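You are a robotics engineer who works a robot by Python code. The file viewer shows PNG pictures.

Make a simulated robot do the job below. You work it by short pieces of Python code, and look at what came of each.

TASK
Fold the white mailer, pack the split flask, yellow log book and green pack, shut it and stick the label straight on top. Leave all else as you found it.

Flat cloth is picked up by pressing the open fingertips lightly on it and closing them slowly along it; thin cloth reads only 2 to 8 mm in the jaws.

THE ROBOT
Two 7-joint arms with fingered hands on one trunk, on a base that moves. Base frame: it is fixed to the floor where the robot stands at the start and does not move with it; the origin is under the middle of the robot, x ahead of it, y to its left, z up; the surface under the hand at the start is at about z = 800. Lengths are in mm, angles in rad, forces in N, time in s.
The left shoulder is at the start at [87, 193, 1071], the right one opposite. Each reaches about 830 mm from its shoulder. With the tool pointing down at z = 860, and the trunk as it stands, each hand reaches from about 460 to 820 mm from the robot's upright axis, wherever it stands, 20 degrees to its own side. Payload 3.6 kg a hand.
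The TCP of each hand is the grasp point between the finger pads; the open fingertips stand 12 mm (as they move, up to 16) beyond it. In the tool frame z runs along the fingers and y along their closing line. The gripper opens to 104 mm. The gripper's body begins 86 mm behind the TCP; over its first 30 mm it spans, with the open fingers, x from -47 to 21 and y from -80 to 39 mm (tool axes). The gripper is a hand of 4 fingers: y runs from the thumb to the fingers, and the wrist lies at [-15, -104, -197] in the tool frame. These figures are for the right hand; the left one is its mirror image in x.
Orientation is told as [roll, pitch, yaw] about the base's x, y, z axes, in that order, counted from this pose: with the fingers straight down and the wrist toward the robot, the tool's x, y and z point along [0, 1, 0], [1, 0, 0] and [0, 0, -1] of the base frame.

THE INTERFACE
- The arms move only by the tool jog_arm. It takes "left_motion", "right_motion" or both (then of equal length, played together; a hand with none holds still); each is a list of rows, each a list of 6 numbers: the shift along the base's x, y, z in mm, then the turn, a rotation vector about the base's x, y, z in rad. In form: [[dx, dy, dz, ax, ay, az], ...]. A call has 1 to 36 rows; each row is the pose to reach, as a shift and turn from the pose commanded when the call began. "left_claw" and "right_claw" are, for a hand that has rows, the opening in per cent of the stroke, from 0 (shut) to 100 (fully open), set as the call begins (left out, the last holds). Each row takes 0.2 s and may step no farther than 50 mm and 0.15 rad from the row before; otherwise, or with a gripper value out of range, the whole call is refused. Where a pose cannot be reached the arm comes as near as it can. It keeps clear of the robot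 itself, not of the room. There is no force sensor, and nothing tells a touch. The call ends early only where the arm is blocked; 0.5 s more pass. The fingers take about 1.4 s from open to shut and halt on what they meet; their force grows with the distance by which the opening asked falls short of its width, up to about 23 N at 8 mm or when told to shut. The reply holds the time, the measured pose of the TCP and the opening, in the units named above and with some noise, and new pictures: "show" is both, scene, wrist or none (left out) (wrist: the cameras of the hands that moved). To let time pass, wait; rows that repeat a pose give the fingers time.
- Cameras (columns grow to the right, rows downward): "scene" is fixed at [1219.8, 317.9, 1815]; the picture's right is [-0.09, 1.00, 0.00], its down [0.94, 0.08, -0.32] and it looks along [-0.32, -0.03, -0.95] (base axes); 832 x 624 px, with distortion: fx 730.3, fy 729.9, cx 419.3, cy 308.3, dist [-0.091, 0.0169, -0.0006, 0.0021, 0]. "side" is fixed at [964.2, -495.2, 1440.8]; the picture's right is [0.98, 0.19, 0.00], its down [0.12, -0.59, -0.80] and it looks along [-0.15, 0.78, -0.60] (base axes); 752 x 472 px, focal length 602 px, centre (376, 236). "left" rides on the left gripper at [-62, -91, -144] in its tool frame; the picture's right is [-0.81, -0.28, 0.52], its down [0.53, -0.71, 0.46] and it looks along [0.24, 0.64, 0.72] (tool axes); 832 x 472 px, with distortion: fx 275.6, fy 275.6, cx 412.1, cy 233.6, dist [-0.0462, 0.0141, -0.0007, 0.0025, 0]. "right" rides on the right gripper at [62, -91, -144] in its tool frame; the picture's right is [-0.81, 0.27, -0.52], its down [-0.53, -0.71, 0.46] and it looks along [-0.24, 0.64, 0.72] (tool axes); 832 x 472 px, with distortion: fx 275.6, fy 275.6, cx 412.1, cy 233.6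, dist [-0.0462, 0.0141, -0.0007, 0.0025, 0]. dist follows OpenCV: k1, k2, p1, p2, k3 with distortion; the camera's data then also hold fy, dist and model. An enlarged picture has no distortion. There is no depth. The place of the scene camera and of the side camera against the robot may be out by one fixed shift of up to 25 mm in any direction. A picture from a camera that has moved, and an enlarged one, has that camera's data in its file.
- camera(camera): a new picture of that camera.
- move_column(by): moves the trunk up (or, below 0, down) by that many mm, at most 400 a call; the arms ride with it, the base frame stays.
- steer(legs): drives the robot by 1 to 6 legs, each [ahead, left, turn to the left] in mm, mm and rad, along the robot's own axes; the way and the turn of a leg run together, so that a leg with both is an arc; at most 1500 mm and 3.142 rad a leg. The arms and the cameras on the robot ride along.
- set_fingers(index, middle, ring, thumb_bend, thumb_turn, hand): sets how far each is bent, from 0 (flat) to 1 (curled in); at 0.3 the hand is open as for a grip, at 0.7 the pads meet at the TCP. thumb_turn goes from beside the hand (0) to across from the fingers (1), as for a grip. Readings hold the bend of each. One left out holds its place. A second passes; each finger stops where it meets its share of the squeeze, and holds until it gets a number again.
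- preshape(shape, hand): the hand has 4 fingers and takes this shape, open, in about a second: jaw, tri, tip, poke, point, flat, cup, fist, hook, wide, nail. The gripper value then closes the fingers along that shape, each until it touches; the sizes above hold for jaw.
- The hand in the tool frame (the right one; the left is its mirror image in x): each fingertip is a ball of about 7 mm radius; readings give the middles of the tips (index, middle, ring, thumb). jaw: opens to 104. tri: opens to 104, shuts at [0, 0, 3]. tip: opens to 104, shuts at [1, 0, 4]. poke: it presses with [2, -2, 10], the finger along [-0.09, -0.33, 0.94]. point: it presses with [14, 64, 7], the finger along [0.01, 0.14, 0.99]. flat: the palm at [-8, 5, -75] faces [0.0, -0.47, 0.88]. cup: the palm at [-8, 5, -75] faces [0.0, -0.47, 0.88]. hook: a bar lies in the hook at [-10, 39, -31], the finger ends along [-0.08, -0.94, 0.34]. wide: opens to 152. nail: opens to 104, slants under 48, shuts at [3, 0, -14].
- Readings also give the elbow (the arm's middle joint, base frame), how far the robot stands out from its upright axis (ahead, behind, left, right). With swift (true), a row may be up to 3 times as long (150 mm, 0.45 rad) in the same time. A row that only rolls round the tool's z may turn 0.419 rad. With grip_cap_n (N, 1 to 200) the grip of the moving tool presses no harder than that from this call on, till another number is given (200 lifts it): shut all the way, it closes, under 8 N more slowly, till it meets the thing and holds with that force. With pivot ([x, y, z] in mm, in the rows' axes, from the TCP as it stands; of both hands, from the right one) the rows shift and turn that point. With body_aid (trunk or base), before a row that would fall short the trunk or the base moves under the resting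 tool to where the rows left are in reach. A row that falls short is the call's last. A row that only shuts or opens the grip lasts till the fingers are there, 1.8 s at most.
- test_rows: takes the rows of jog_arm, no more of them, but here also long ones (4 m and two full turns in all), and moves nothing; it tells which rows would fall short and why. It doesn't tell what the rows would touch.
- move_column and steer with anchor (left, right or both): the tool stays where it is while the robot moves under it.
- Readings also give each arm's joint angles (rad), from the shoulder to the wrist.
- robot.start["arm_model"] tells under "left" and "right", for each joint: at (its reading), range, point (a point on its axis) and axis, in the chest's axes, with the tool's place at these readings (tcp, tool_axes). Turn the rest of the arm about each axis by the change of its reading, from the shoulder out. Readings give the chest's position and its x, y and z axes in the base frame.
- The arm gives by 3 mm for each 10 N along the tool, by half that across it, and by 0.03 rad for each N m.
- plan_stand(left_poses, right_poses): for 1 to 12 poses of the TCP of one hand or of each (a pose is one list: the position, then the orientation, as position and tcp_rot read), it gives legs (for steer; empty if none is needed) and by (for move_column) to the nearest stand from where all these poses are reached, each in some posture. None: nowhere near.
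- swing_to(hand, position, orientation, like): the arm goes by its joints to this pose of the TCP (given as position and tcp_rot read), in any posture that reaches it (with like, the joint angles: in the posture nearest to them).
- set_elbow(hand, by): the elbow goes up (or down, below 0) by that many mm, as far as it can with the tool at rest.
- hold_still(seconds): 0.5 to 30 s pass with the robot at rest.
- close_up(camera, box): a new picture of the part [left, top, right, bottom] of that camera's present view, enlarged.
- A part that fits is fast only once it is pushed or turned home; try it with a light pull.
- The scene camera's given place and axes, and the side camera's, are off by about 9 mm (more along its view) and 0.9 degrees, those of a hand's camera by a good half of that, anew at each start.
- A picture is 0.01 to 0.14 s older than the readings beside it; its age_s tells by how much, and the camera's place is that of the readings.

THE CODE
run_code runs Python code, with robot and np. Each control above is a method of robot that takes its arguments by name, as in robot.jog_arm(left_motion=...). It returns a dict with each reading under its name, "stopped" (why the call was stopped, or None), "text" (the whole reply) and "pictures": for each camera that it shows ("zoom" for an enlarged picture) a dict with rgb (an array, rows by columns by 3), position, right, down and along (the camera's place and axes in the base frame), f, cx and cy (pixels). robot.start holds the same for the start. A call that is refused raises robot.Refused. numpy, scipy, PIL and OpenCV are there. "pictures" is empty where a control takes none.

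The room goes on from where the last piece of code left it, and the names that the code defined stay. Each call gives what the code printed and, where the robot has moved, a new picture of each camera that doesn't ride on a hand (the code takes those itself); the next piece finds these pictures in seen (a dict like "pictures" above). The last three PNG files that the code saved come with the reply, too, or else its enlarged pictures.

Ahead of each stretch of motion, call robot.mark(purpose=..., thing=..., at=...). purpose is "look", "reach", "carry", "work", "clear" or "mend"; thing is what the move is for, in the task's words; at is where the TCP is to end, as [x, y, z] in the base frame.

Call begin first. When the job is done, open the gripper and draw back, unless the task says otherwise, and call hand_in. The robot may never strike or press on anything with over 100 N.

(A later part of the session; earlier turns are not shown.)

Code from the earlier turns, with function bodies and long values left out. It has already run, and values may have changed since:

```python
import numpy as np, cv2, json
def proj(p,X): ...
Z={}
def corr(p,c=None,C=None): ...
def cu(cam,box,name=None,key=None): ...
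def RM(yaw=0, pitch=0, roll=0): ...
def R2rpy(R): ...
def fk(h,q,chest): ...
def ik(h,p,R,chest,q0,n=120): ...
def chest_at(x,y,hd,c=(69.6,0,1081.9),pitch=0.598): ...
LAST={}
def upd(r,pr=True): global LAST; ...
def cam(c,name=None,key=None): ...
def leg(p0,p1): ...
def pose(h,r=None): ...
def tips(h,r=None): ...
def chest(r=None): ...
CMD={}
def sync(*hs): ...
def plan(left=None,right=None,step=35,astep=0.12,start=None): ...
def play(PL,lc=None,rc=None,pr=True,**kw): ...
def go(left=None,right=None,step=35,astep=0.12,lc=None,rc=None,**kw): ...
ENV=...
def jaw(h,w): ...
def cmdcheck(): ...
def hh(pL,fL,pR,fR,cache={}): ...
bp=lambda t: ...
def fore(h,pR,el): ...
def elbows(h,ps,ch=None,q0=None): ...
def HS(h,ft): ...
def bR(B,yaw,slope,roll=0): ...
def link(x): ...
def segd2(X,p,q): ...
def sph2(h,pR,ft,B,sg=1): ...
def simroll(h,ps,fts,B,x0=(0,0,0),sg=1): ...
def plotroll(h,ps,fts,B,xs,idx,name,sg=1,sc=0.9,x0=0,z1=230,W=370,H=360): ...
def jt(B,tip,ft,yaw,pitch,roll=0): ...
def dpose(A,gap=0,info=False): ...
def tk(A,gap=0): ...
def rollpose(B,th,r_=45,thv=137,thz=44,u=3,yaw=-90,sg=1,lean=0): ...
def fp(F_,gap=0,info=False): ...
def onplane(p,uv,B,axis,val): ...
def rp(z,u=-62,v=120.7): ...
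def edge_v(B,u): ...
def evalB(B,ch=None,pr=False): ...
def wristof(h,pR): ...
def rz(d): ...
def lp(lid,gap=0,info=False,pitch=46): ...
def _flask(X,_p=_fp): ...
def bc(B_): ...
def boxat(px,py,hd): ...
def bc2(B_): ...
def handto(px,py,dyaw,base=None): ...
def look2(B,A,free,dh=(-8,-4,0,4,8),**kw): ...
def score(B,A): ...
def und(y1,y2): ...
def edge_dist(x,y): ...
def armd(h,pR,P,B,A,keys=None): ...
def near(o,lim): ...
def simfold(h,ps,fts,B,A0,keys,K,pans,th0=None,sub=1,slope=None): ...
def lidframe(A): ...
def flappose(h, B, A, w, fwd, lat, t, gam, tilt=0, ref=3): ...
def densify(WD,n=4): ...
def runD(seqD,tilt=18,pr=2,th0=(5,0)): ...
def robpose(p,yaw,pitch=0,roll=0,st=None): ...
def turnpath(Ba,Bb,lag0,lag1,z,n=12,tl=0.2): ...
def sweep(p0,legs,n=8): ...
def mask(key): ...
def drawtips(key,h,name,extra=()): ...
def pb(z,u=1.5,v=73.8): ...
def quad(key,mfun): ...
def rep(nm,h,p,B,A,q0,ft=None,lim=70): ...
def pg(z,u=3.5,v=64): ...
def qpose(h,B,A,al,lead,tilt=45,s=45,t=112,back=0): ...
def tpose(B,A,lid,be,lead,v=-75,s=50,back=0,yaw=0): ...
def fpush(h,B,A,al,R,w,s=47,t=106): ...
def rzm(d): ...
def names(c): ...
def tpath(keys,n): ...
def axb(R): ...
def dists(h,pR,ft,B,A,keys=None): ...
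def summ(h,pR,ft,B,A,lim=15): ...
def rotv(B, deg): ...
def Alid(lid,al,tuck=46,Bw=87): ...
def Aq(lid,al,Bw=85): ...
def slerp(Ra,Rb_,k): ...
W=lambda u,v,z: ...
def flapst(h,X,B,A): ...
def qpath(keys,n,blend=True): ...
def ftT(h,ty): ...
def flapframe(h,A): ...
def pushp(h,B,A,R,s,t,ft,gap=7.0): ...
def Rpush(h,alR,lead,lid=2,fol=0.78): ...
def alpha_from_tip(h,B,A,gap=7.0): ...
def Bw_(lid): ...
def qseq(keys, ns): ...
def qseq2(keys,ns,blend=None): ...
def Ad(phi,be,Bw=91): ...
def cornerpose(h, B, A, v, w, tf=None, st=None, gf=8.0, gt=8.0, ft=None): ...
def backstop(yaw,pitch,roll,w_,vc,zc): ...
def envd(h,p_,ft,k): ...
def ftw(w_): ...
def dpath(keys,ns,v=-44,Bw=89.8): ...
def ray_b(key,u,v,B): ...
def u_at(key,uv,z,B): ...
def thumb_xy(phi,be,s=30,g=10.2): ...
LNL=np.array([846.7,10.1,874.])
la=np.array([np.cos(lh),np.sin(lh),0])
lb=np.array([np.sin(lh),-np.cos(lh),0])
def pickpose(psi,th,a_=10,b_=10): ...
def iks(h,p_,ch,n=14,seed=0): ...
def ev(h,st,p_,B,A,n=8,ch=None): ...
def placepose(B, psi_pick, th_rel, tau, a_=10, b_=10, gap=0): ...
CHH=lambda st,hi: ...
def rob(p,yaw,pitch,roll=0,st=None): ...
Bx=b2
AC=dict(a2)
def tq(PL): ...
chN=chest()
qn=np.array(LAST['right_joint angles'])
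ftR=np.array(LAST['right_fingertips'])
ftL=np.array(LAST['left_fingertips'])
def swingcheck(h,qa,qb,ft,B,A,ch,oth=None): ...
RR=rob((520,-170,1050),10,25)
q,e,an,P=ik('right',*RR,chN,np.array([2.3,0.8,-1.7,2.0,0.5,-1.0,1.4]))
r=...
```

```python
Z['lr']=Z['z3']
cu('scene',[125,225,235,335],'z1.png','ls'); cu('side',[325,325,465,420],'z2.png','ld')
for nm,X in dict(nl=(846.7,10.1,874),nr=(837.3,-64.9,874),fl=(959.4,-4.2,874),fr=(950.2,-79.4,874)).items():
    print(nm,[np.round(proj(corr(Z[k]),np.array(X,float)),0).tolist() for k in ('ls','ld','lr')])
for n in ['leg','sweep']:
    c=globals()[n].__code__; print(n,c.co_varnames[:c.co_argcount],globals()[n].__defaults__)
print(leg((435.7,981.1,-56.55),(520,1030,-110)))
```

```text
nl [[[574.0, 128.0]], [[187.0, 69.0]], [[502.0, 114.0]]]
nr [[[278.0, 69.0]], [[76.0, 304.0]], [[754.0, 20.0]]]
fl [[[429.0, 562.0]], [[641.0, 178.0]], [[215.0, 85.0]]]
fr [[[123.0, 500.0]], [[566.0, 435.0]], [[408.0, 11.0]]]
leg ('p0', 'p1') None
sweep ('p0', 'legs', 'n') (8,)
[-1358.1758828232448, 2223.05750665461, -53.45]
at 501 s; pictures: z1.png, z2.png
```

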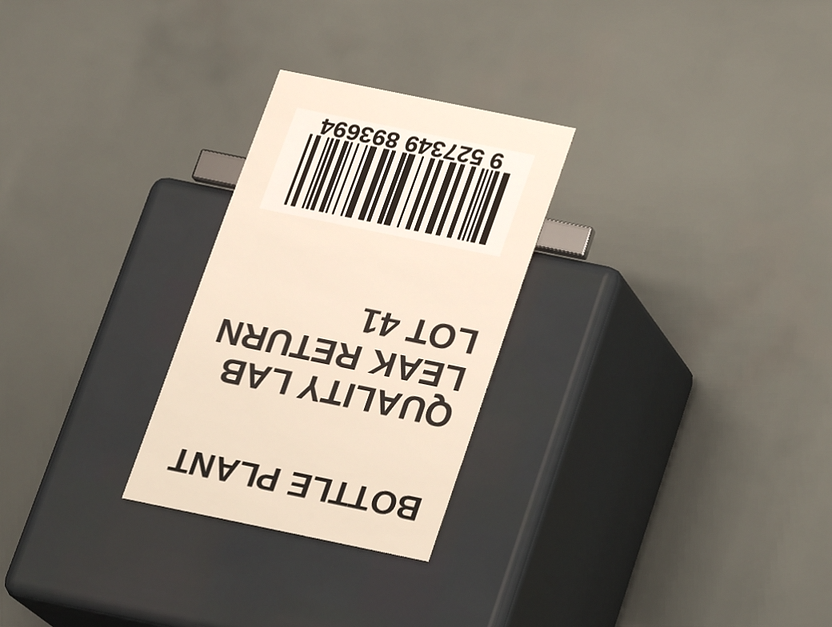

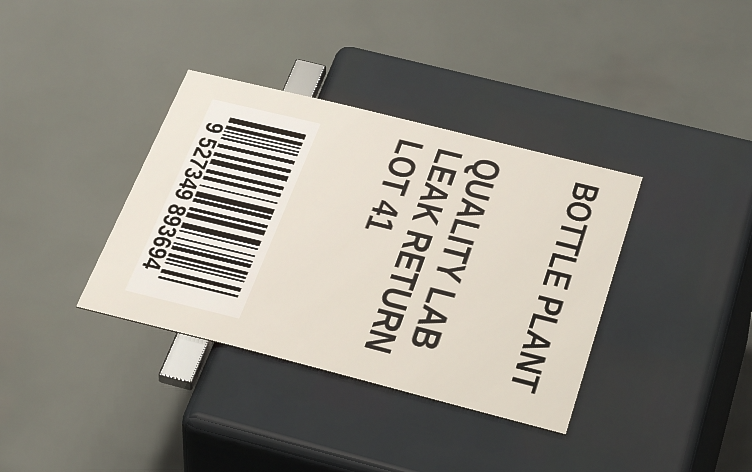

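```python
p0s=tuple(LAST['robot x, y, heading']); p1s=(530,1035,np.radians(-112)); p2s=(790,958,np.radians(-145))
legs=[leg(p0s,p1s),leg(p1s,p2s)]; print(legs)
LT=rob((400,300,1085),32,48)
q,e,an,P=ik('left',*LT,chN,np.array(LAST['left_joint angles'])); print(LT[0].round(),q.round(1),round(e),P[3].round())
def torob(X,st): return rzm(-np.degrees(st[2]))@(np.array(X)-[st[0],st[1],0])
pts={'Ltcp':torob(LT[0],p0s),'Lel':torob(P[3],p0s),'Lwr':torob(wristof('left',LT),p0s),'Rtcp':torob(RR[0],p0s),'Rel':torob(LAST['right_elbow'],p0s)}
print({k:v.round() for k,v in pts.items()})
S=sweep(p0s,legs,6)
for st in S:
    Wp={k:(np.array([st[0],st[1],0])+rzm(np.degrees(st[2]))@v) for k,v in pts.items()}
    print(np.round([st[0],st[1],np.degrees(st[2])]),round(edge_dist(st[0],st[1])),{k:v[:2].round().tolist() for k,v in Wp.items()},{k:round(min(f(v[None])[0] for v in Wp.values())) for k,f in ENV.items() if k in('guide','pipes','hood')})
```

```text
[[-45.99934977347957, 103.18586725501568, -0.9677687622336492], [-103.01090337628814, 254.92068360521284, -0.5759586531581289]]
[ 906.  813. 1085.] [ 2.3  1.4 -1.9  2.5  0.  -2.   1.7] 134 [ 926. 1140. 1161.]
{'Ltcp': array([ 400.,  300., 1085.]), 'Lel': array([ 138.,  497., 1161.]), 'Lwr': array([ 209.,  198., 1140.]), 'Rtcp': array([ 520., -170., 1050.]), 'Rel': array([ 212., -475., 1179.])}
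[447. 996. -66.] 344 {'Ltcp': [885.0, 754.0], 'Lel': [957.0, 1074.0], 'Lwr': [714.0, 887.0], 'Rtcp': [505.0, 452.0], 'Rel': [101.0, 608.0]} {'guide': 253, 'hood': 373, 'pipes': 288}
[ 461. 1009.  -75.] 353 {'Ltcp': [854.0, 700.0], 'Lel': [976.0, 1004.0], 'Lwr': [706.0, 859.0], 'Rtcp': [431.0, 463.0], 'Rel': [57.0, 681.0]} {'guide': 300, 'hood': 386, 'pipes': 233}
[ 476. 1020.  -84.] 360 {'Ltcp': [815.0, 652.0], 'Lel': [984.0, 932.0], 'Lwr': [694.0, 832.0], 'Rtcp': [359.0, 485.0], 'Rel': [25.0, 761.0]} {'guide': 358, 'hood': 401, 'pipes': 200}
[ 493. 1028.  -94.] 365 {'Ltcp': [768.0, 610.0], 'Lel': [981.0, 860.0], 'Lwr': [678.0, 807.0], 'Rtcp': [292.0, 519.0], 'Rel': [6.0, 845.0]} {'guide': 388, 'hood': 350, 'pipes': 200}
[ 511. 1033. -103.] 368 {'Ltcp': [716.0, 577.0], 'Lel': [966.0, 789.0], 'Lwr': [659.0, 785.0], 'Rtcp': [231.0, 563.0], 'Rel': [1.0, 931.0]} {'guide': 346, 'hood': 317, 'pipes': 233}
[ 530. 1035. -112.] 368 {'Ltcp': [658.0, 552.0], 'Lel': [939.0, 721.0], 'Lwr': [636.0, 767.0], 'Rtcp': [178.0, 616.0], 'Rel': [10.0, 1016.0]} {'guide': 319, 'hood': 311, 'pipes': 288}
[ 576. 1033. -118.] 367 {'Ltcp': [657.0, 540.0], 'Lel': [953.0, 681.0], 'Lwr': [655.0, 756.0], 'Rtcp': [185.0, 650.0], 'Rel': [57.0, 1064.0]} {'guide': 307, 'hood': 287, 'pipes': 287}
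[ 621. 1026. -123.] 365 {'Ltcp': [655.0, 527.0], 'Lel': [963.0, 640.0], 'Lwr': [674.0, 743.0], 'Rtcp': [195.0, 683.0], 'Rel': [107.0, 1107.0]} {'guide': 295, 'hood': 270, 'pipes': 292}
[ 666. 1015. -129.] 359 {'Ltcp': [652.0, 516.0], 'Lel': [969.0, 598.0], 'Lwr': [691.0, 729.0], 'Rtcp': [209.0, 714.0], 'Rel': [162.0, 1145.0]} {'guide': 283, 'hood': 260, 'pipes': 308}
[ 709. 1000. -134.] 349 {'Ltcp': [647.0, 504.0], 'Lel': [971.0, 556.0], 'Lwr': [707.0, 712.0], 'Rtcp': [225.0, 744.0], 'Rel': [220.0, 1178.0]} {'guide': 272, 'hood': 254, 'pipes': 331}
[ 751.  981. -140.] 334 {'Ltcp': [641.0, 493.0], 'Lel': [969.0, 514.0], 'Lwr': [721.0, 695.0], 'Rtcp': [245.0, 773.0], 'Rel': [281.0, 1204.0]} {'guide': 262, 'hood': 251, 'pipes': 360}
[ 790.  958. -145.] 315 {'Ltcp': [635.0, 483.0], 'Lel': [962.0, 472.0], 'Lwr': [733.0, 676.0], 'Rtcp': [267.0, 799.0], 'Rel': [344.0, 1225.0]} {'guide': 253, 'hood': 253, 'pipes': 394}
at 501 s; pictures: none, as the robot has not moved
```

```python
LT=rob((530,350,1075),35,42)
c_=CMD['left']
Lw=[(c_[0]+np.array([15,10,45]),slerp(c_[1],LT[1],0.08)),LT]
PLt=plan(left=Lw,step=38,astep=0.12); print(len(PLt['left']),tq(PLt))
el=elbows('left',PLt['left']); P3=el[-1][0]; print(LT[0].round(),el[-1])
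ftL=np.array(LAST['left_fingertips'])
print([summ('left',p_,ftL,Bx,AC,25) for p_ in PLt['left'][:3]])
C,rr,N=HS('left',ftL); Xh=LT[0]+C@LT[1].T
Xr=np.array([torob(x_,p0s) for x_ in np.vstack([Xh,[P3]])]); rr2=np.r_[rr,60]
for st in [p0s]+list(S):
    Wp=np.array([st[0],st[1],0])+Xr@rzm(np.degrees(st[2])).T
    print(np.round([st[0],st[1],np.degrees(st[2])]),Wp[12,:2].round(),Wp[-1,:2].round(),{k:round((f(Wp)-rr2).min()) for k,f in ENV.items() if k in('guide','pipes','hood')},round((ENV['guide'](Wp-[0,0,90])-rr2).min()))
```

```text
11 every row is in reach
[1020.  732. 1075.] (array([ 941.2, 1089.9, 1139.4]), array([ 1.9,  1.3, -1.4,  2.4,  0.2, -1.7,  1.5]), np.float64(0.004050540251756009))
['', '', '']
[436. 981. -57.] [1044.  716.] [ 941. 1090.] {'guide': 510, 'hood': 204, 'pipes': 166} 507
[447. 996. -66.] [1005.  637.] [ 963. 1022.] {'guide': 460, 'hood': 210, 'pipes': 193} 457
[ 461. 1009.  -75.] [953. 565.] [975. 952.] {'guide': 412, 'hood': 246, 'pipes': 154} 408
[ 476. 1020.  -84.] [891. 502.] [974. 881.] {'guide': 339, 'hood': 297, 'pipes': 145} 338
[ 493. 1028.  -94.] [820. 450.] [963. 811.] {'guide': 255, 'hood': 271, 'pipes': 168} 255
[ 511. 1033. -103.] [741. 410.] [940. 743.] {'guide': 184, 'hood': 258, 'pipes': 216} 185
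[ 530. 1035. -112.] [657. 384.] [906. 680.] {'guide': 147, 'hood': 271, 'pipes': 272} 139
[ 576. 1033. -118.] [639. 372.] [916. 644.] {'guide': 139, 'hood': 256, 'pipes': 274} 127
[ 621. 1026. -123.] [621. 363.] [923. 606.] {'guide': 133, 'hood': 245, 'pipes': 283} 116
[ 666. 1015. -129.] [602. 355.] [926. 569.] {'guide': 127, 'hood': 238, 'pipes': 300} 109
[ 709. 1000. -134.] [582. 349.] [925. 531.] {'guide': 125, 'hood': 235, 'pipes': 322} 104
[ 751.  981. -140.] [562. 345.] [921. 493.] {'guide': 129, 'hood': 235, 'pipes': 349} 102
[ 790.  958. -145.] [542. 343.] [913. 456.] {'guide': 137, 'hood': 239, 'pipes': 380} 104
at 501 s; pictures: scene, side
```

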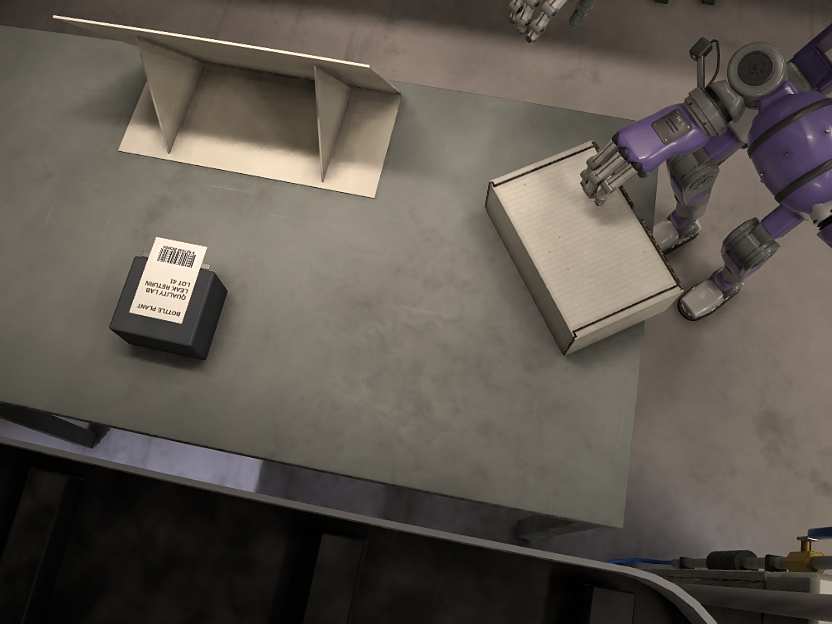

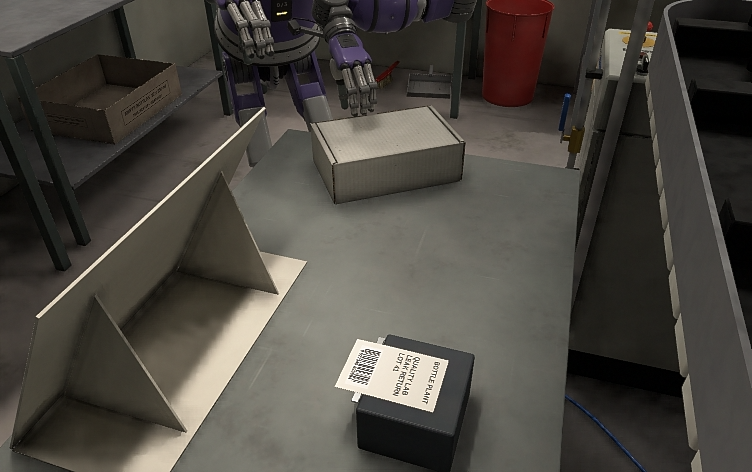

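```python
LT=(np.array([835.,285.,1035.]),RM(-73,45,0))
Lw=[(c_[0]+np.array([8,-15,55]),slerp(c_[1],LT[1],0.15)),LT]
PLt=plan(left=Lw,step=38,astep=0.12); print(len(PLt['left']),tq(PLt))
el=elbows('left',PLt['left']); q=el[-1][1]; print(el[-1])
print([summ('left',p_,ftL,Bx,AC,30) for p_ in PLt['left'][:4]],[round(hh(p_,ftL,RR,ftR)) for p_ in PLt['left']],round(envd('left',LT,ftL,'guide')))
for st in S:
    ch=chest_at(st[0],st[1],np.degrees(st[2]),(56.5,0,1165.6),0.507)
    q,e,an,P=ik('left',*LT,ch,q); Rp=np.array([st[0],st[1],0])+rzm(np.degrees(st[2]))@pts['Rtcp']
    print(np.round([st[0],st[1],np.degrees(st[2])]),round(e),round(np.linalg.norm(wristof('left',LT)-P[1])),q.round(1),P[3].round(),near(armd('left',LT,P,Bx,AC),150))
ch=chest_at(790,958,-145); q2,e,an,P=ik('left',LT[0]-[0,0,90],LT[1],ch,q); print(e,q2.round(1),P[3].round(),near(armd('left',(LT[0]-[0,0,90],LT[1]),P,Bx,AC),150))
```

```text
9 every row is in reach
(array([ 818. ,  781.1, 1095.9]), array([ 1.9,  0.1, -1.3,  1. ,  0.1, -0.5,  1.2]), np.float64(0.000491962132178929))
['', '', '', ''] [77, 68, 75, 90, 89, 80, 72, 69, 76] 152
[447. 996. -66.] 0 535 [ 1.8  0.4 -1.3  1.2  0.  -0.7  1.3] [ 853.  775. 1090.] {}
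[ 461. 1009.  -75.] 0 512 [ 1.8  0.6 -1.3  1.3  0.  -0.7  1.3] [ 879.  768. 1088.] {}
[ 476. 1020.  -84.] 0 489 [ 1.8  0.8 -1.2  1.4  0.  -0.8  1.4] [ 901.  759. 1089.] {}
[ 493. 1028.  -94.] 0 465 [ 1.7  1.  -1.2  1.6  0.  -0.9  1.4] [ 921.  750. 1096.] {}
[ 511. 1033. -103.] 0 441 [ 1.6  1.2 -1.2  1.7  0.  -0.9  1.5] [ 937.  741. 1111.] {}
[ 530. 1035. -112.] 0 419 [ 1.5  1.5 -1.2  1.8  0.  -1.   1.6] [ 948.  731. 1139.] {}
[ 576. 1033. -118.] 0 396 [ 1.5  1.6 -1.2  1.9  0.  -1.1  1.7] [ 975.  708. 1150.] {}
[ 621. 1026. -123.] 0 373 [ 1.5  1.6 -1.2  2.   0.  -1.2  1.7] [ 999.  680. 1162.] {}
[ 666. 1015. -129.] 0 349 [ 1.5  1.7 -1.2  2.1  0.  -1.4  1.8] [1020.  649. 1173.] {}
[ 709. 1000. -134.] 0 325 [ 1.5  1.8 -1.3  2.2  0.1 -1.5  1.8] [1037.  614. 1183.] {'hood': 137}
[ 751.  981. -140.] 0 301 [ 1.5  1.8 -1.3  2.3  0.1 -1.6  1.9] [1049.  576. 1192.] {'hood': 124}
[ 790.  958. -145.] 0 276 [ 1.5  1.9 -1.3  2.4  0.1 -1.8  1.9] [1056.  535. 1199.] {'hood': 116}
0.0013494487843621204 [ 1.5  1.9 -1.3  2.4  0.1 -1.7  2. ] [1050.  534. 1124.] {'F': 141, 'eFL': 139, 'B': 106, 'eBL': 122, 'lid': 102, 'tuck': 143, 'dL': 115, 'oL': 121, 'bL': 117, 'iL': 117, 'hood': 109}
at 501 s; pictures: scene, side
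```

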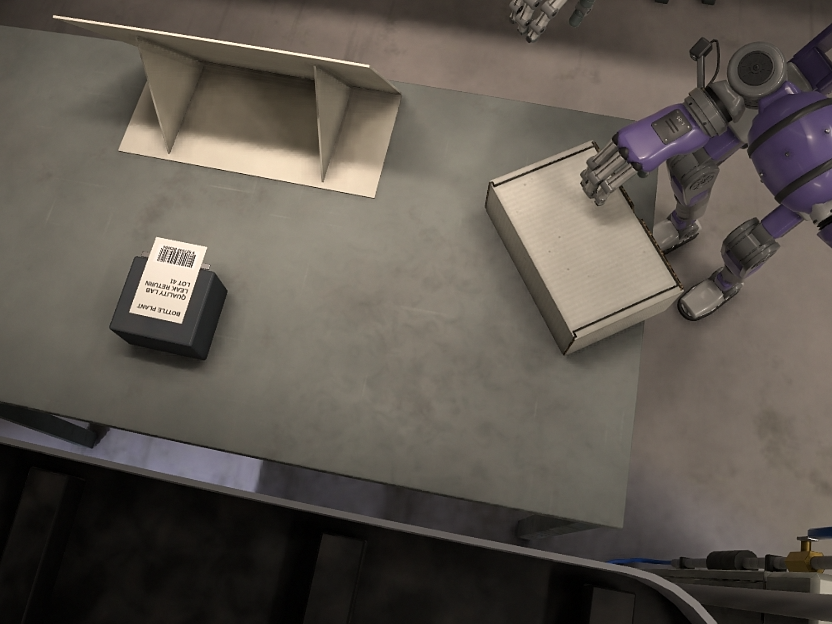

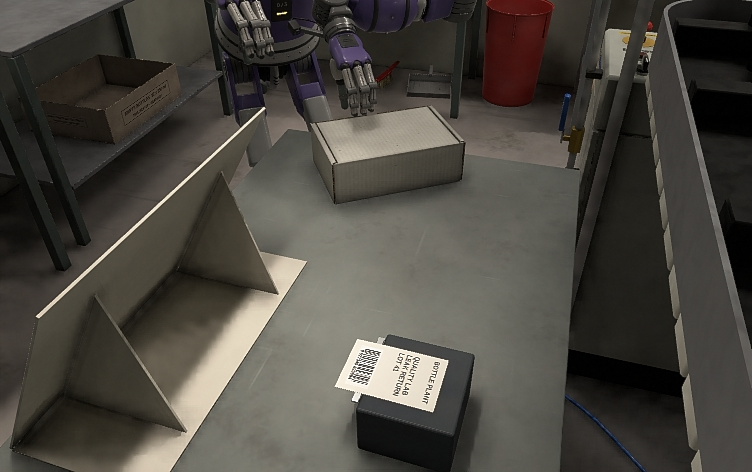

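```python
LT=(np.array([840.,265.,1035.]),RM(-73,45,0))
Lw=[(c_[0]+np.array([8,-15,55]),slerp(c_[1],LT[1],0.15)),LT]
PLt=plan(left=Lw,step=40,astep=0.12); t_=tq(PLt); print(t_); assert t_.startswith('every')
robot.mark(purpose='reach',thing='label',at=[float(x) for x in LT[0]])
play(PLt)
r=robot.steer(legs=[[float(x) for x in l_] for l_ in legs],anchor='left'); upd(r); sync()
print(r['stopped'],r['robot x, y, heading'],r['text'][-420:],edge_dist(*r['robot x, y, heading'][:2]))
```

```text
every row is in reach
t 503.3 rows 9
  left [ 838.7  265.7 1040.6] err [-1.3  0.7  5.6] [ 0. -0. -0.] w 83.9 bend [0.51, 0.5, 0.51, 0.27, 1.0] q [1.93, 0.05, -1.42, 0.75, 0.13, -0.42, 1.27] el [793.9, 760.9, 1115.4]
t 517.1 stopped None
  left [849.1, 265.8, 1039.0] [0.1, -45.1, -72.6] w 83.9 q [1.6, 1.85, -1.37, 2.29, 0.09, -1.66, 1.87] el [1063.9, 545.9, 1188.3]
  right [265.9, 793.5, 1050.3] [-0.2, -24.9, -133.8] w 81.5 q [2.27, 1.18, -1.66, 2.37, 0.67, -1.09, 1.28] el [335.7, 1219.0, 1176.6]
None [791.0, 968.6, -2.504] .1], [-28.2, 47.3, -0.4], [0.2, -50.0, 2.5]]
right_joint angles: [2.271, 1.183, -1.665, 2.372, 0.672, -1.089, 1.278]
right_elbow: [335.7, 1219.0, 1176.6]
trunk travel left (down, up): [-388.0, 148.0]
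robot x, y, heading: [791.0, 968.6, -2.504]
stands out: [584.0, 262.0, 642.0, 533.0]
chest position: [743.9, 933.6, 1164.2]
chest axes: [[-0.7043, -0.5166, -0.4869], [0.5913, -0.8064, 0.0002], [-0.3928, -0.2878, 0.8734]] 325.7211940577679
at 517 s; pictures: scene, side
```

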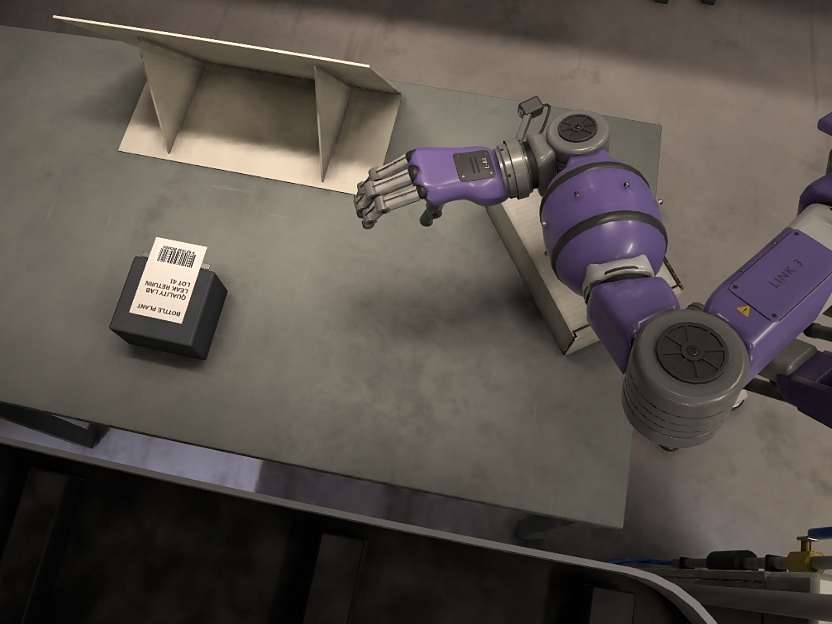

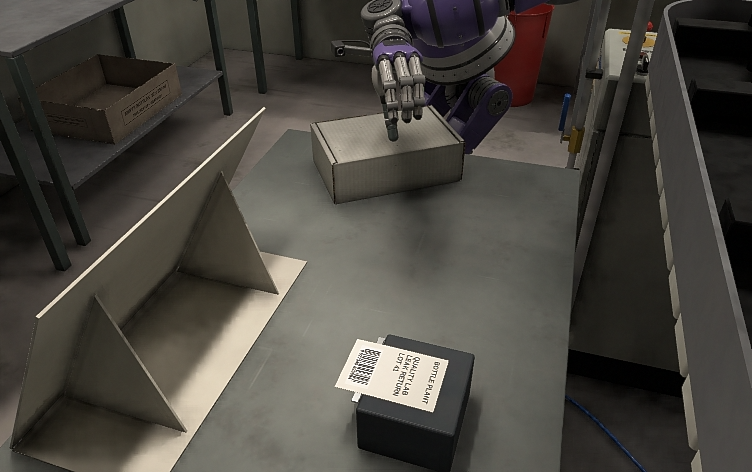

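```python
X_,r_f=fore('left',pose('left'),np.array(LAST['left_elbow'])); print(np.round(r_f))
robot.mark(purpose='reach',thing='label',at=[849.0,266.0,945.0])
r=robot.move_column(by=-95); upd(r); print(r['chest position'],r['chest axes'],r['stopped'])
r=robot.preshape(shape='tri',hand='left'); upd(r); sync(); print(r['left_fingertips'])
chN=chest(); q=np.array(LAST['left_joint angles'])
for psi,th in ((-75,60),(-72,60),(-80,60),(-75,64)):
    p_=pickpose(psi,th,13,13); p_=(p_[0]+[0,0,1.6],p_[1])
    q1,e,an,P=ik('left',*p_,chN,q); print(psi,th,round(e),round(np.linalg.norm(wristof('left',p_)-P[1])),q1.round(1),P[3].round(),near(armd('left',p_,P,Bx,AC),110),summ('left',p_,jaw('left',22),Bx,AC))
```

```text
[44. 54. 56. 52. 42. 42. 46.]
t 518.9 stopped None
  left [847.4, 265.0, 945.4] [-0.1, -44.9, -72.6] w 83.9 q [1.28, 1.94, -1.1, 2.33, 0.14, -1.63, 2.06] el [1045.2, 543.1, 1142.3]
  right [266.1, 793.0, 957.7] [-0.2, -24.9, -133.8] w 81.5 q [1.54, 1.07, -0.74, 2.43, 0.66, -1.34, 0.98] el [327.0, 1196.5, 985.3]
[731.4, 923.0, 1076.2] [[-0.6643, -0.4871, -0.5669], [0.5914, -0.8064, 0.0], [-0.4572, -0.3353, 0.8238]] None
t 519.8 stopped None
  left [848.4, 265.6, 943.3] [0.0, -44.9, -72.6] w 104.1 q [1.28, 1.94, -1.1, 2.33, 0.14, -1.63, 2.06] el [1045.2, 543.1, 1142.3]
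  right [265.4, 793.6, 954.5] [0.0, -25.0, -133.8] w 81.5 q [1.54, 1.07, -0.74, 2.43, 0.65, -1.34, 0.98] el [327.0, 1196.5, 985.3]
[[-8.7, 58.3, 2.5], [9.3, 58.5, 4.3], [24.8, -6.9, -53.5], [0.3, -59.8, 1.0]]
-75 60 0 573 [ 1.4  1.2 -1.   0.8 -0.5 -0.9  2.1] [916. 468. 980.] {'F': 84, 'eFL': 72, 'B': 37, 'eBL': 46, 'eBR': 103, 'lid': 37, 'tuck': 83, 'dL': 42, 'dR': 100, 'oL': 46, 'bL': 43, 'iL': 43, 'oR': 101, 'bR': 100, 'iR': 100, 'table': 58} disp:middle_tip 7
-72 60 0 576 [ 1.4  1.2 -1.   0.8 -0.5 -0.9  2.1] [906. 467. 976.] {'F': 82, 'eFL': 70, 'B': 32, 'eBL': 45, 'eBR': 94, 'lid': 32, 'tuck': 80, 'dL': 41, 'dR': 92, 'oL': 46, 'bL': 42, 'iL': 42, 'oR': 92, 'bR': 92, 'iR': 92, 'table': 57, 'guidebase': 102} disp:middle_tip 7
-80 60 0 570 [ 1.3  1.3 -1.1  0.9 -0.6 -0.8  2.2] [930. 471. 987.] {'F': 87, 'eFL': 75, 'B': 44, 'eBL': 49, 'lid': 45, 'tuck': 87, 'dL': 47, 'oL': 48, 'bL': 46, 'iL': 46, 'table': 59} disp:middle_tip 8
-75 64 0 578 [ 1.4  1.2 -1.   0.8 -0.6 -0.9  2.2] [908. 469. 972.] {'base': 107, 'F': 81, 'eFL': 67, 'B': 28, 'eBL': 40, 'eBR': 97, 'lid': 28, 'tuck': 78, 'dL': 36, 'dR': 94, 'oL': 42, 'bL': 38, 'iL': 38, 'oR': 95, 'bR': 94, 'iR': 94, 'table': 44, 'guidebase': 101} disp:middle_tip 8
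at 520 s; pictures: scene, side
```

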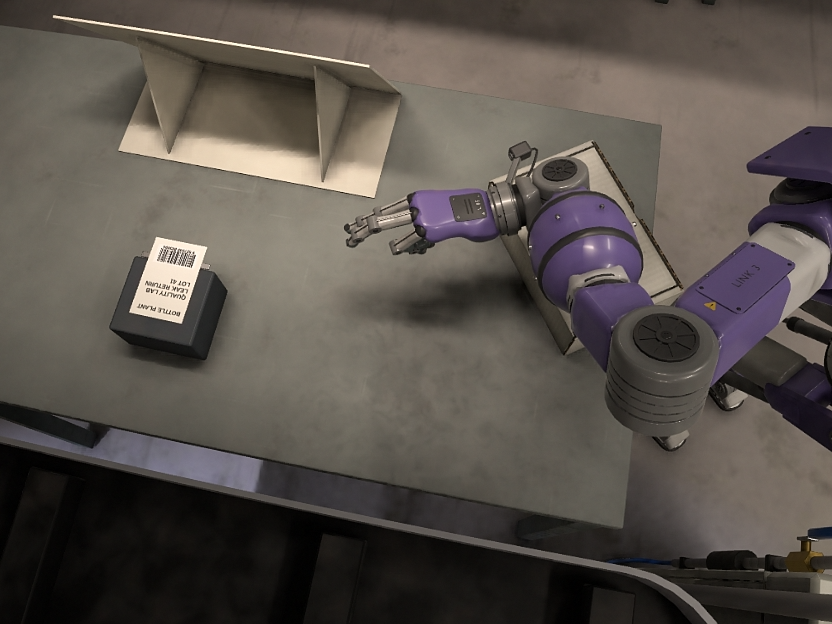

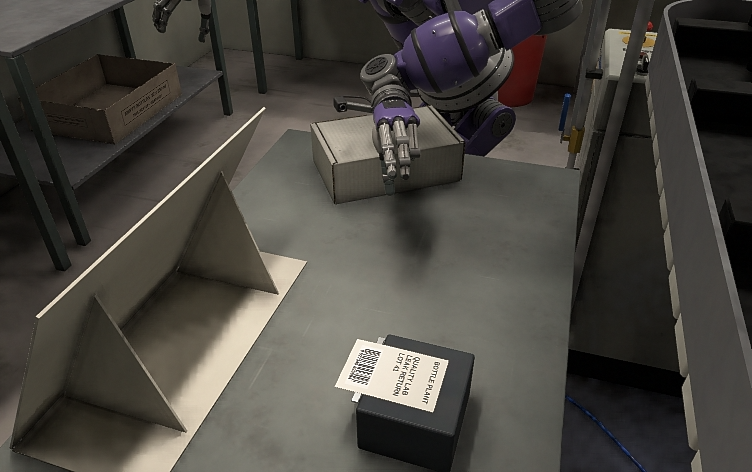

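```python
PSI,TH=-78,60
fw=np.array([np.cos(np.radians(PSI)),np.sin(np.radians(PSI)),0])
PK=(LNL+12*la+11*lb+0.9*fw+np.array([0,0,1.6]),RM(PSI,TH,0))
PRE=(PK[0]-48*fw+np.array([0,0,2]),PK[1])
c_=CMD['left']
PLp=plan(left=[(PRE[0]-70*fw+np.array([0,0,32]),slerp(c_[1],PK[1],0.65)),(PRE[0],PRE[1],22)],step=36,astep=0.1)
el=elbows('left',PLp['left']+[PK]); print(len(PLp['left']),[e_[0].round().tolist() for e_ in el]); t_=tq({'left':PLp['left']+[(PK[0]-24*fw,PK[1]),PK]}); print(t_)
assert t_.startswith('every')
robot.mark(purpose='reach',thing='label',at=[float(x) for x in PK[0]])
play(PLp,lc=22)
print(LAST['left_fingertips'])
cam('left','l1.png','l1')
```

```text
8 [[1039.0, 531.0, 1127.0], [1030.0, 519.0, 1110.0], [1019.0, 508.0, 1092.0], [1007.0, 498.0, 1071.0], [996.0, 491.0, 1054.0], [988.0, 487.0, 1041.0], [978.0, 483.0, 1026.0], [965.0, 479.0, 1010.0], [926.0, 470.0, 984.0]]
every row is in reach
t 521.9 rows 8
  left [847.3  41.6 877.4] err [-0.1 -2.2 -0.2] [-0.  -0.2 -0. ] w 21.5 bend [0.61, 0.61, 0.95, 0.61, 1.0] q [1.22, 1.39, -1.04, 1.2, -0.43, -1.05, 2.16] el [965.2, 480.1, 1008.1]
[[-9.3, 18.7, 4.2], [8.8, 17.9, 3.8], [26.0, -6.7, -54.6], [0.0, -18.3, 2.8]]
at 522 s; pictures: scene, side, l1.png
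```

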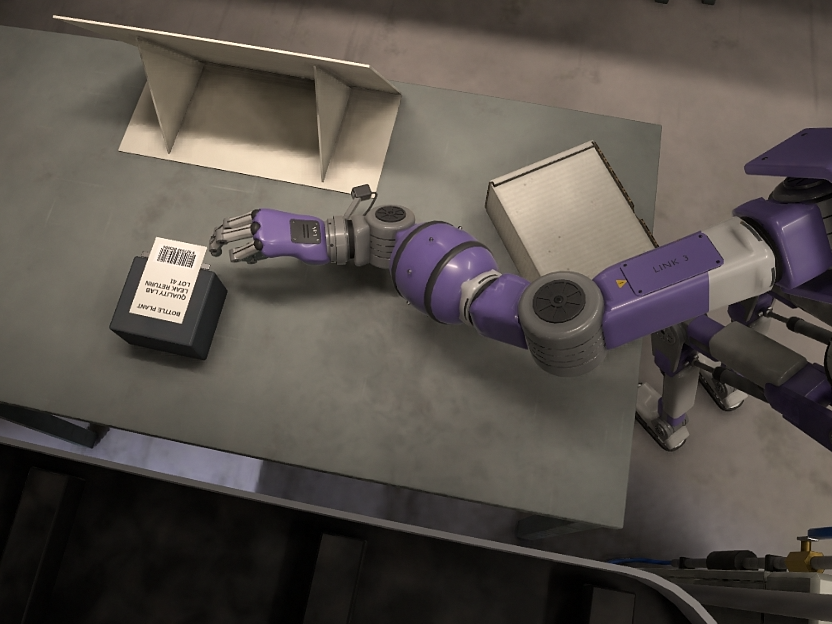

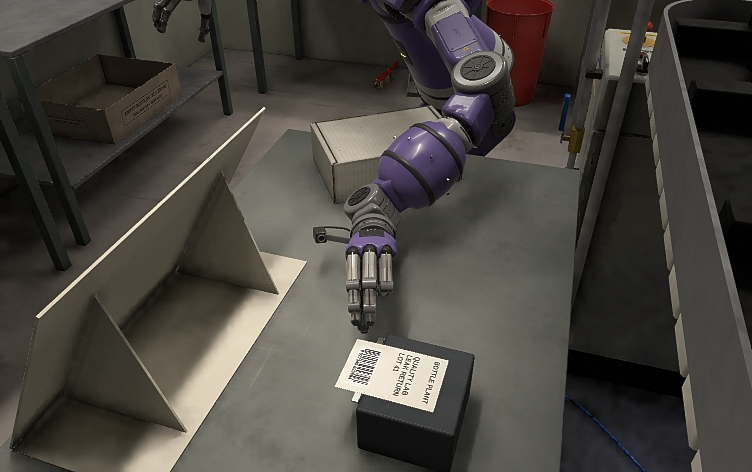

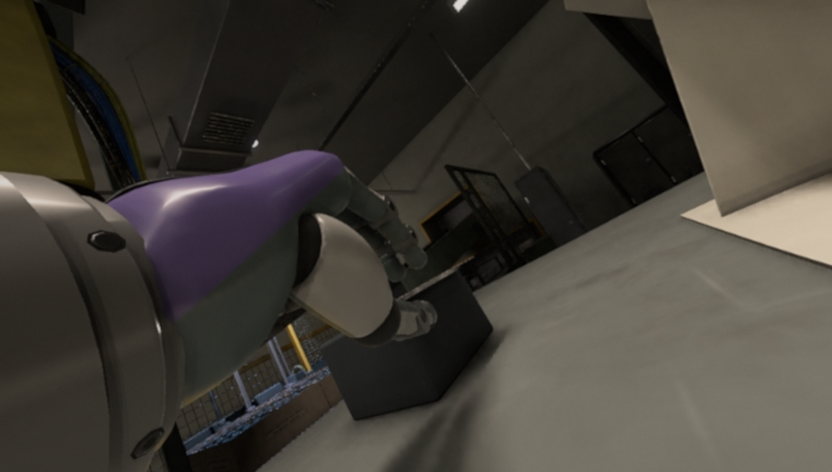

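```python
from PIL import Image, ImageDraw
def ov(camn,box,name,pts):
    cu(camn,box,None,'ov'); pic=Z['ov']; im=Image.fromarray(pic['rgb']); d=ImageDraw.Draw(im)
    for X,col in pts:
        u_,v_=np.ravel(proj(corr(pic),np.array(X,float)))[:2]; d.ellipse([u_-3,v_-3,u_+3,v_+3],fill=col)
    im.save(name)
LC=[(846.7,10.1,874),(837.3,-64.9,874),(959.4,-4.2,874),(950.2,-79.4,874)]
pts_=[(x_,'red') for x_ in LC]+[(t_,'lime') for t_ in tips('left')]
ov('left',[370,235,500,345],'z1.png',pts_); ov('side',[320,290,420,375],'z2.png',pts_); ov('scene',[170,210,260,280],'z3.png',pts_)
```

```text
at 522 s; pictures: z1.png, z2.png, z3.png
```

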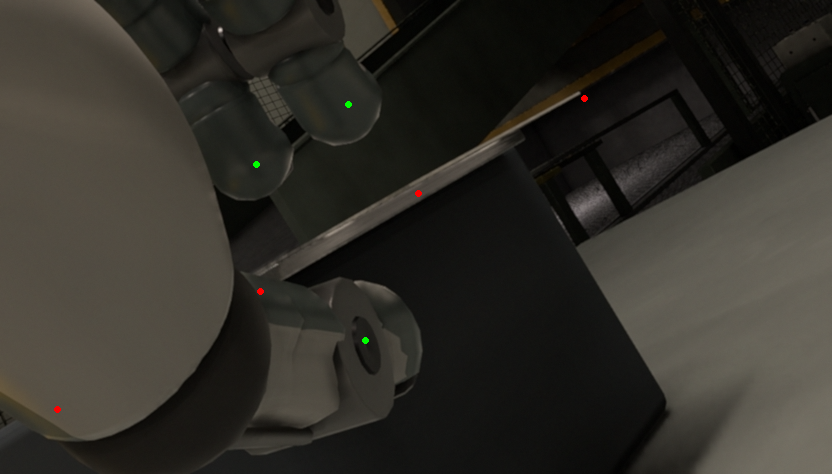

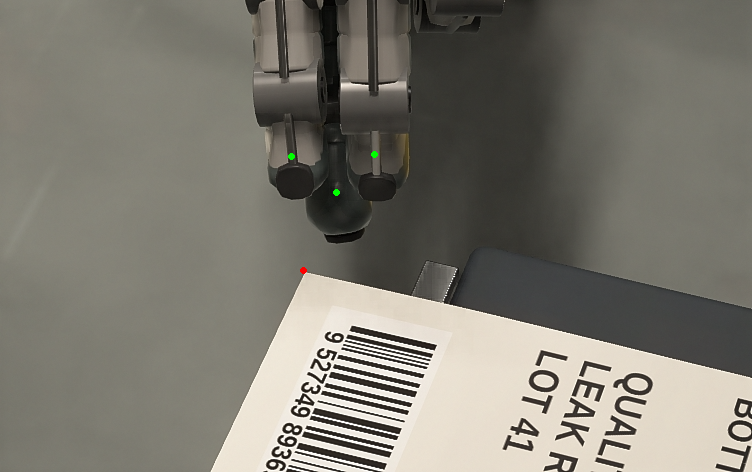

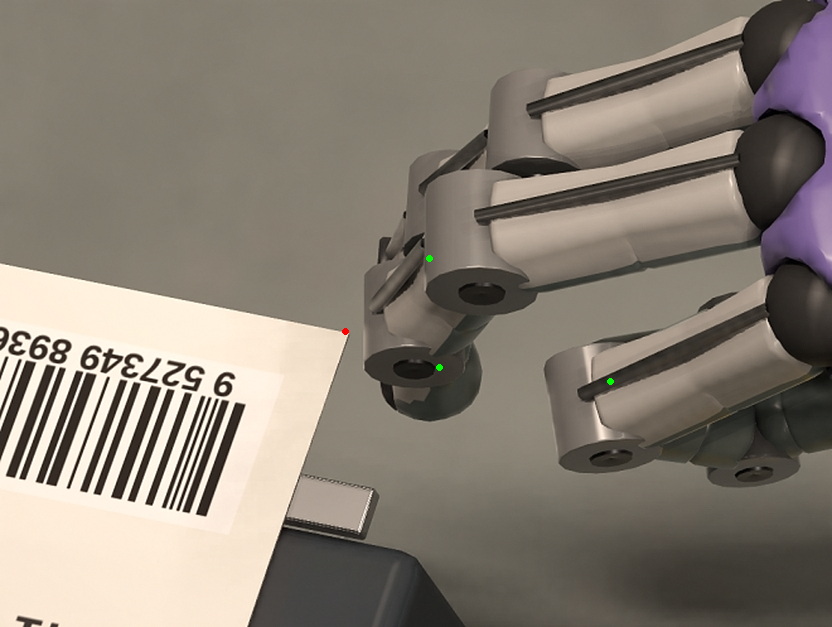

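```python
PK=(LNL+12*la+11*lb+0.9*fw+np.array([0,0,3.1]),RM(PSI,TH,0))
off=CMD['left'][0]-pose('left')[0]; print(off)
tg=(PK[0]+off*0.6,PK[1])
go(left=[tg],step=13)
def lab(X): d_=X-LNL; return np.array([d_@la,d_@lb,d_[2]-1.4]).round(1)
print([lab(t_) for t_ in tips('left')],LAST['left_elbow'])
pts_=[(x_,'red') for x_ in LC]+[(t_,'lime') for t_ in tips('left')]
ov('left',[370,235,500,345],'z1.png',pts_); ov('side',[320,300,420,385],'z2.png',pts_); ov('scene',[150,210,240,280],'z3.png',pts_)
```

```text
[0.1 2.2 0.2]
t 523.2 rows 4
  left [857.9  -1.3 878.8] err [0.4 0.6 1.6] [-0.1 -0.1  0.2] w 21.5 bend [0.61, 0.61, 0.95, 0.61, 1.0] q [1.32, 1.25, -1.0, 0.88, -0.55, -0.84, 2.18] el [931.0, 472.3, 984.1]
[array([ 8. , 25.2, 17.5]), array([24.9, 18.5, 17. ]), array([ 20.2, -46.5,  24.9]), array([ 10.4,   3.6, -13.9])] [931.0, 472.3, 984.1]
at 523 s; pictures: scene, side, z1.png, z2.png, z3.png
```

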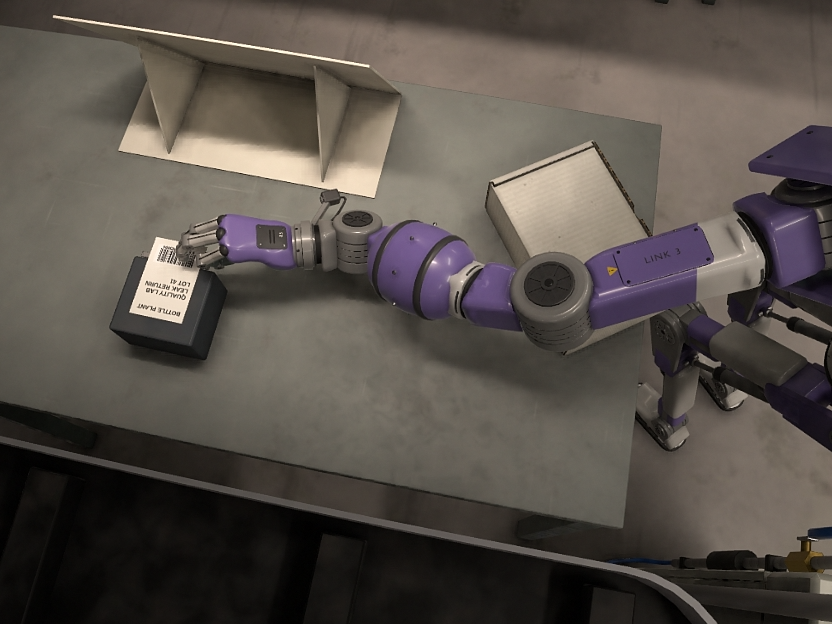

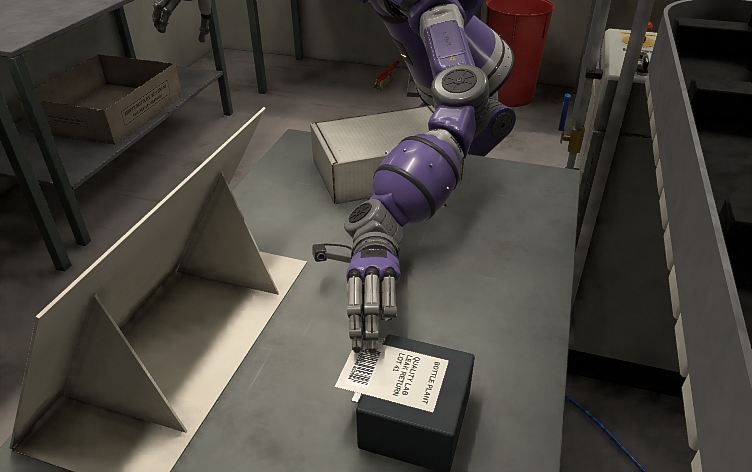

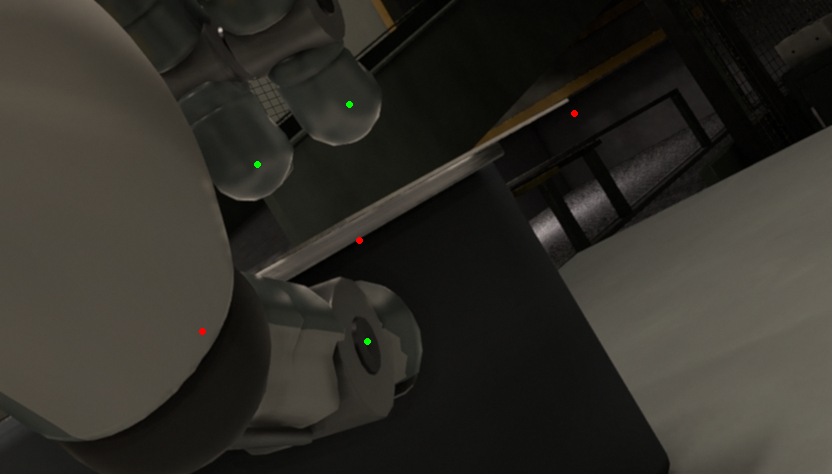

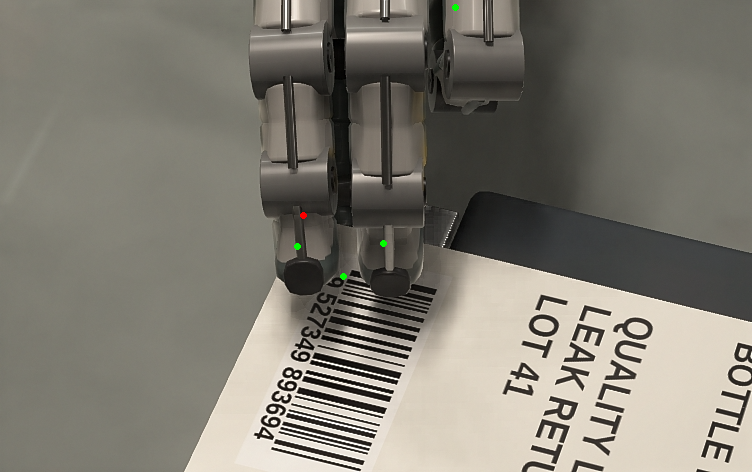

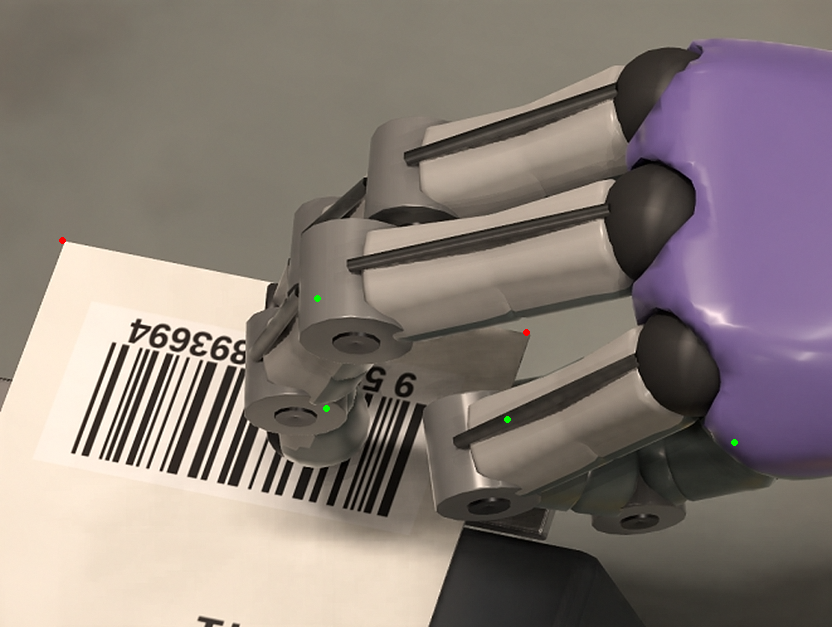

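```python
robot.mark(purpose='reach',thing='label',at=[float(x) for x in CMD['left'][0]])
play({'left':[CMD['left']]},lc=0,grip_cap_n=14)
print(LAST['left_fingertips'],[lab(t_) for t_ in tips('left')])
pts_=[(x_,'red') for x_ in LC]+[(t_,'lime') for t_ in tips('left')]
ov('left',[340,215,520,365],'z1.png',pts_); ov('side',[310,300,480,430],'z2.png',pts_); ov('scene',[110,215,260,345],'z3.png',pts_)
```

```text
t 525.0 rows 1
  left [859.6  -2.3 880.1] err [ 2.1 -0.4  2.9] [-0.4 -0.2  0.1] w 0.0 bend [0.7, 0.7, 0.99, 0.69, 1.0] q [1.32, 1.25, -1.0, 0.88, -0.56, -0.84, 2.18] el [931.0, 472.3, 984.1]
[[-9.6, 4.1, 3.9], [8.6, 5.8, 3.1], [24.9, -7.1, -60.8], [-0.4, -6.1, 2.9]] [array([ 7.1, 19. ,  6.3]), array([24.3, 13.1,  8.2]), array([ 19.2, -50.7,  28.6]), array([13.8, 10.3, -2. ])]
at 525 s; pictures: scene, side, z1.png, z2.png, z3.png
```

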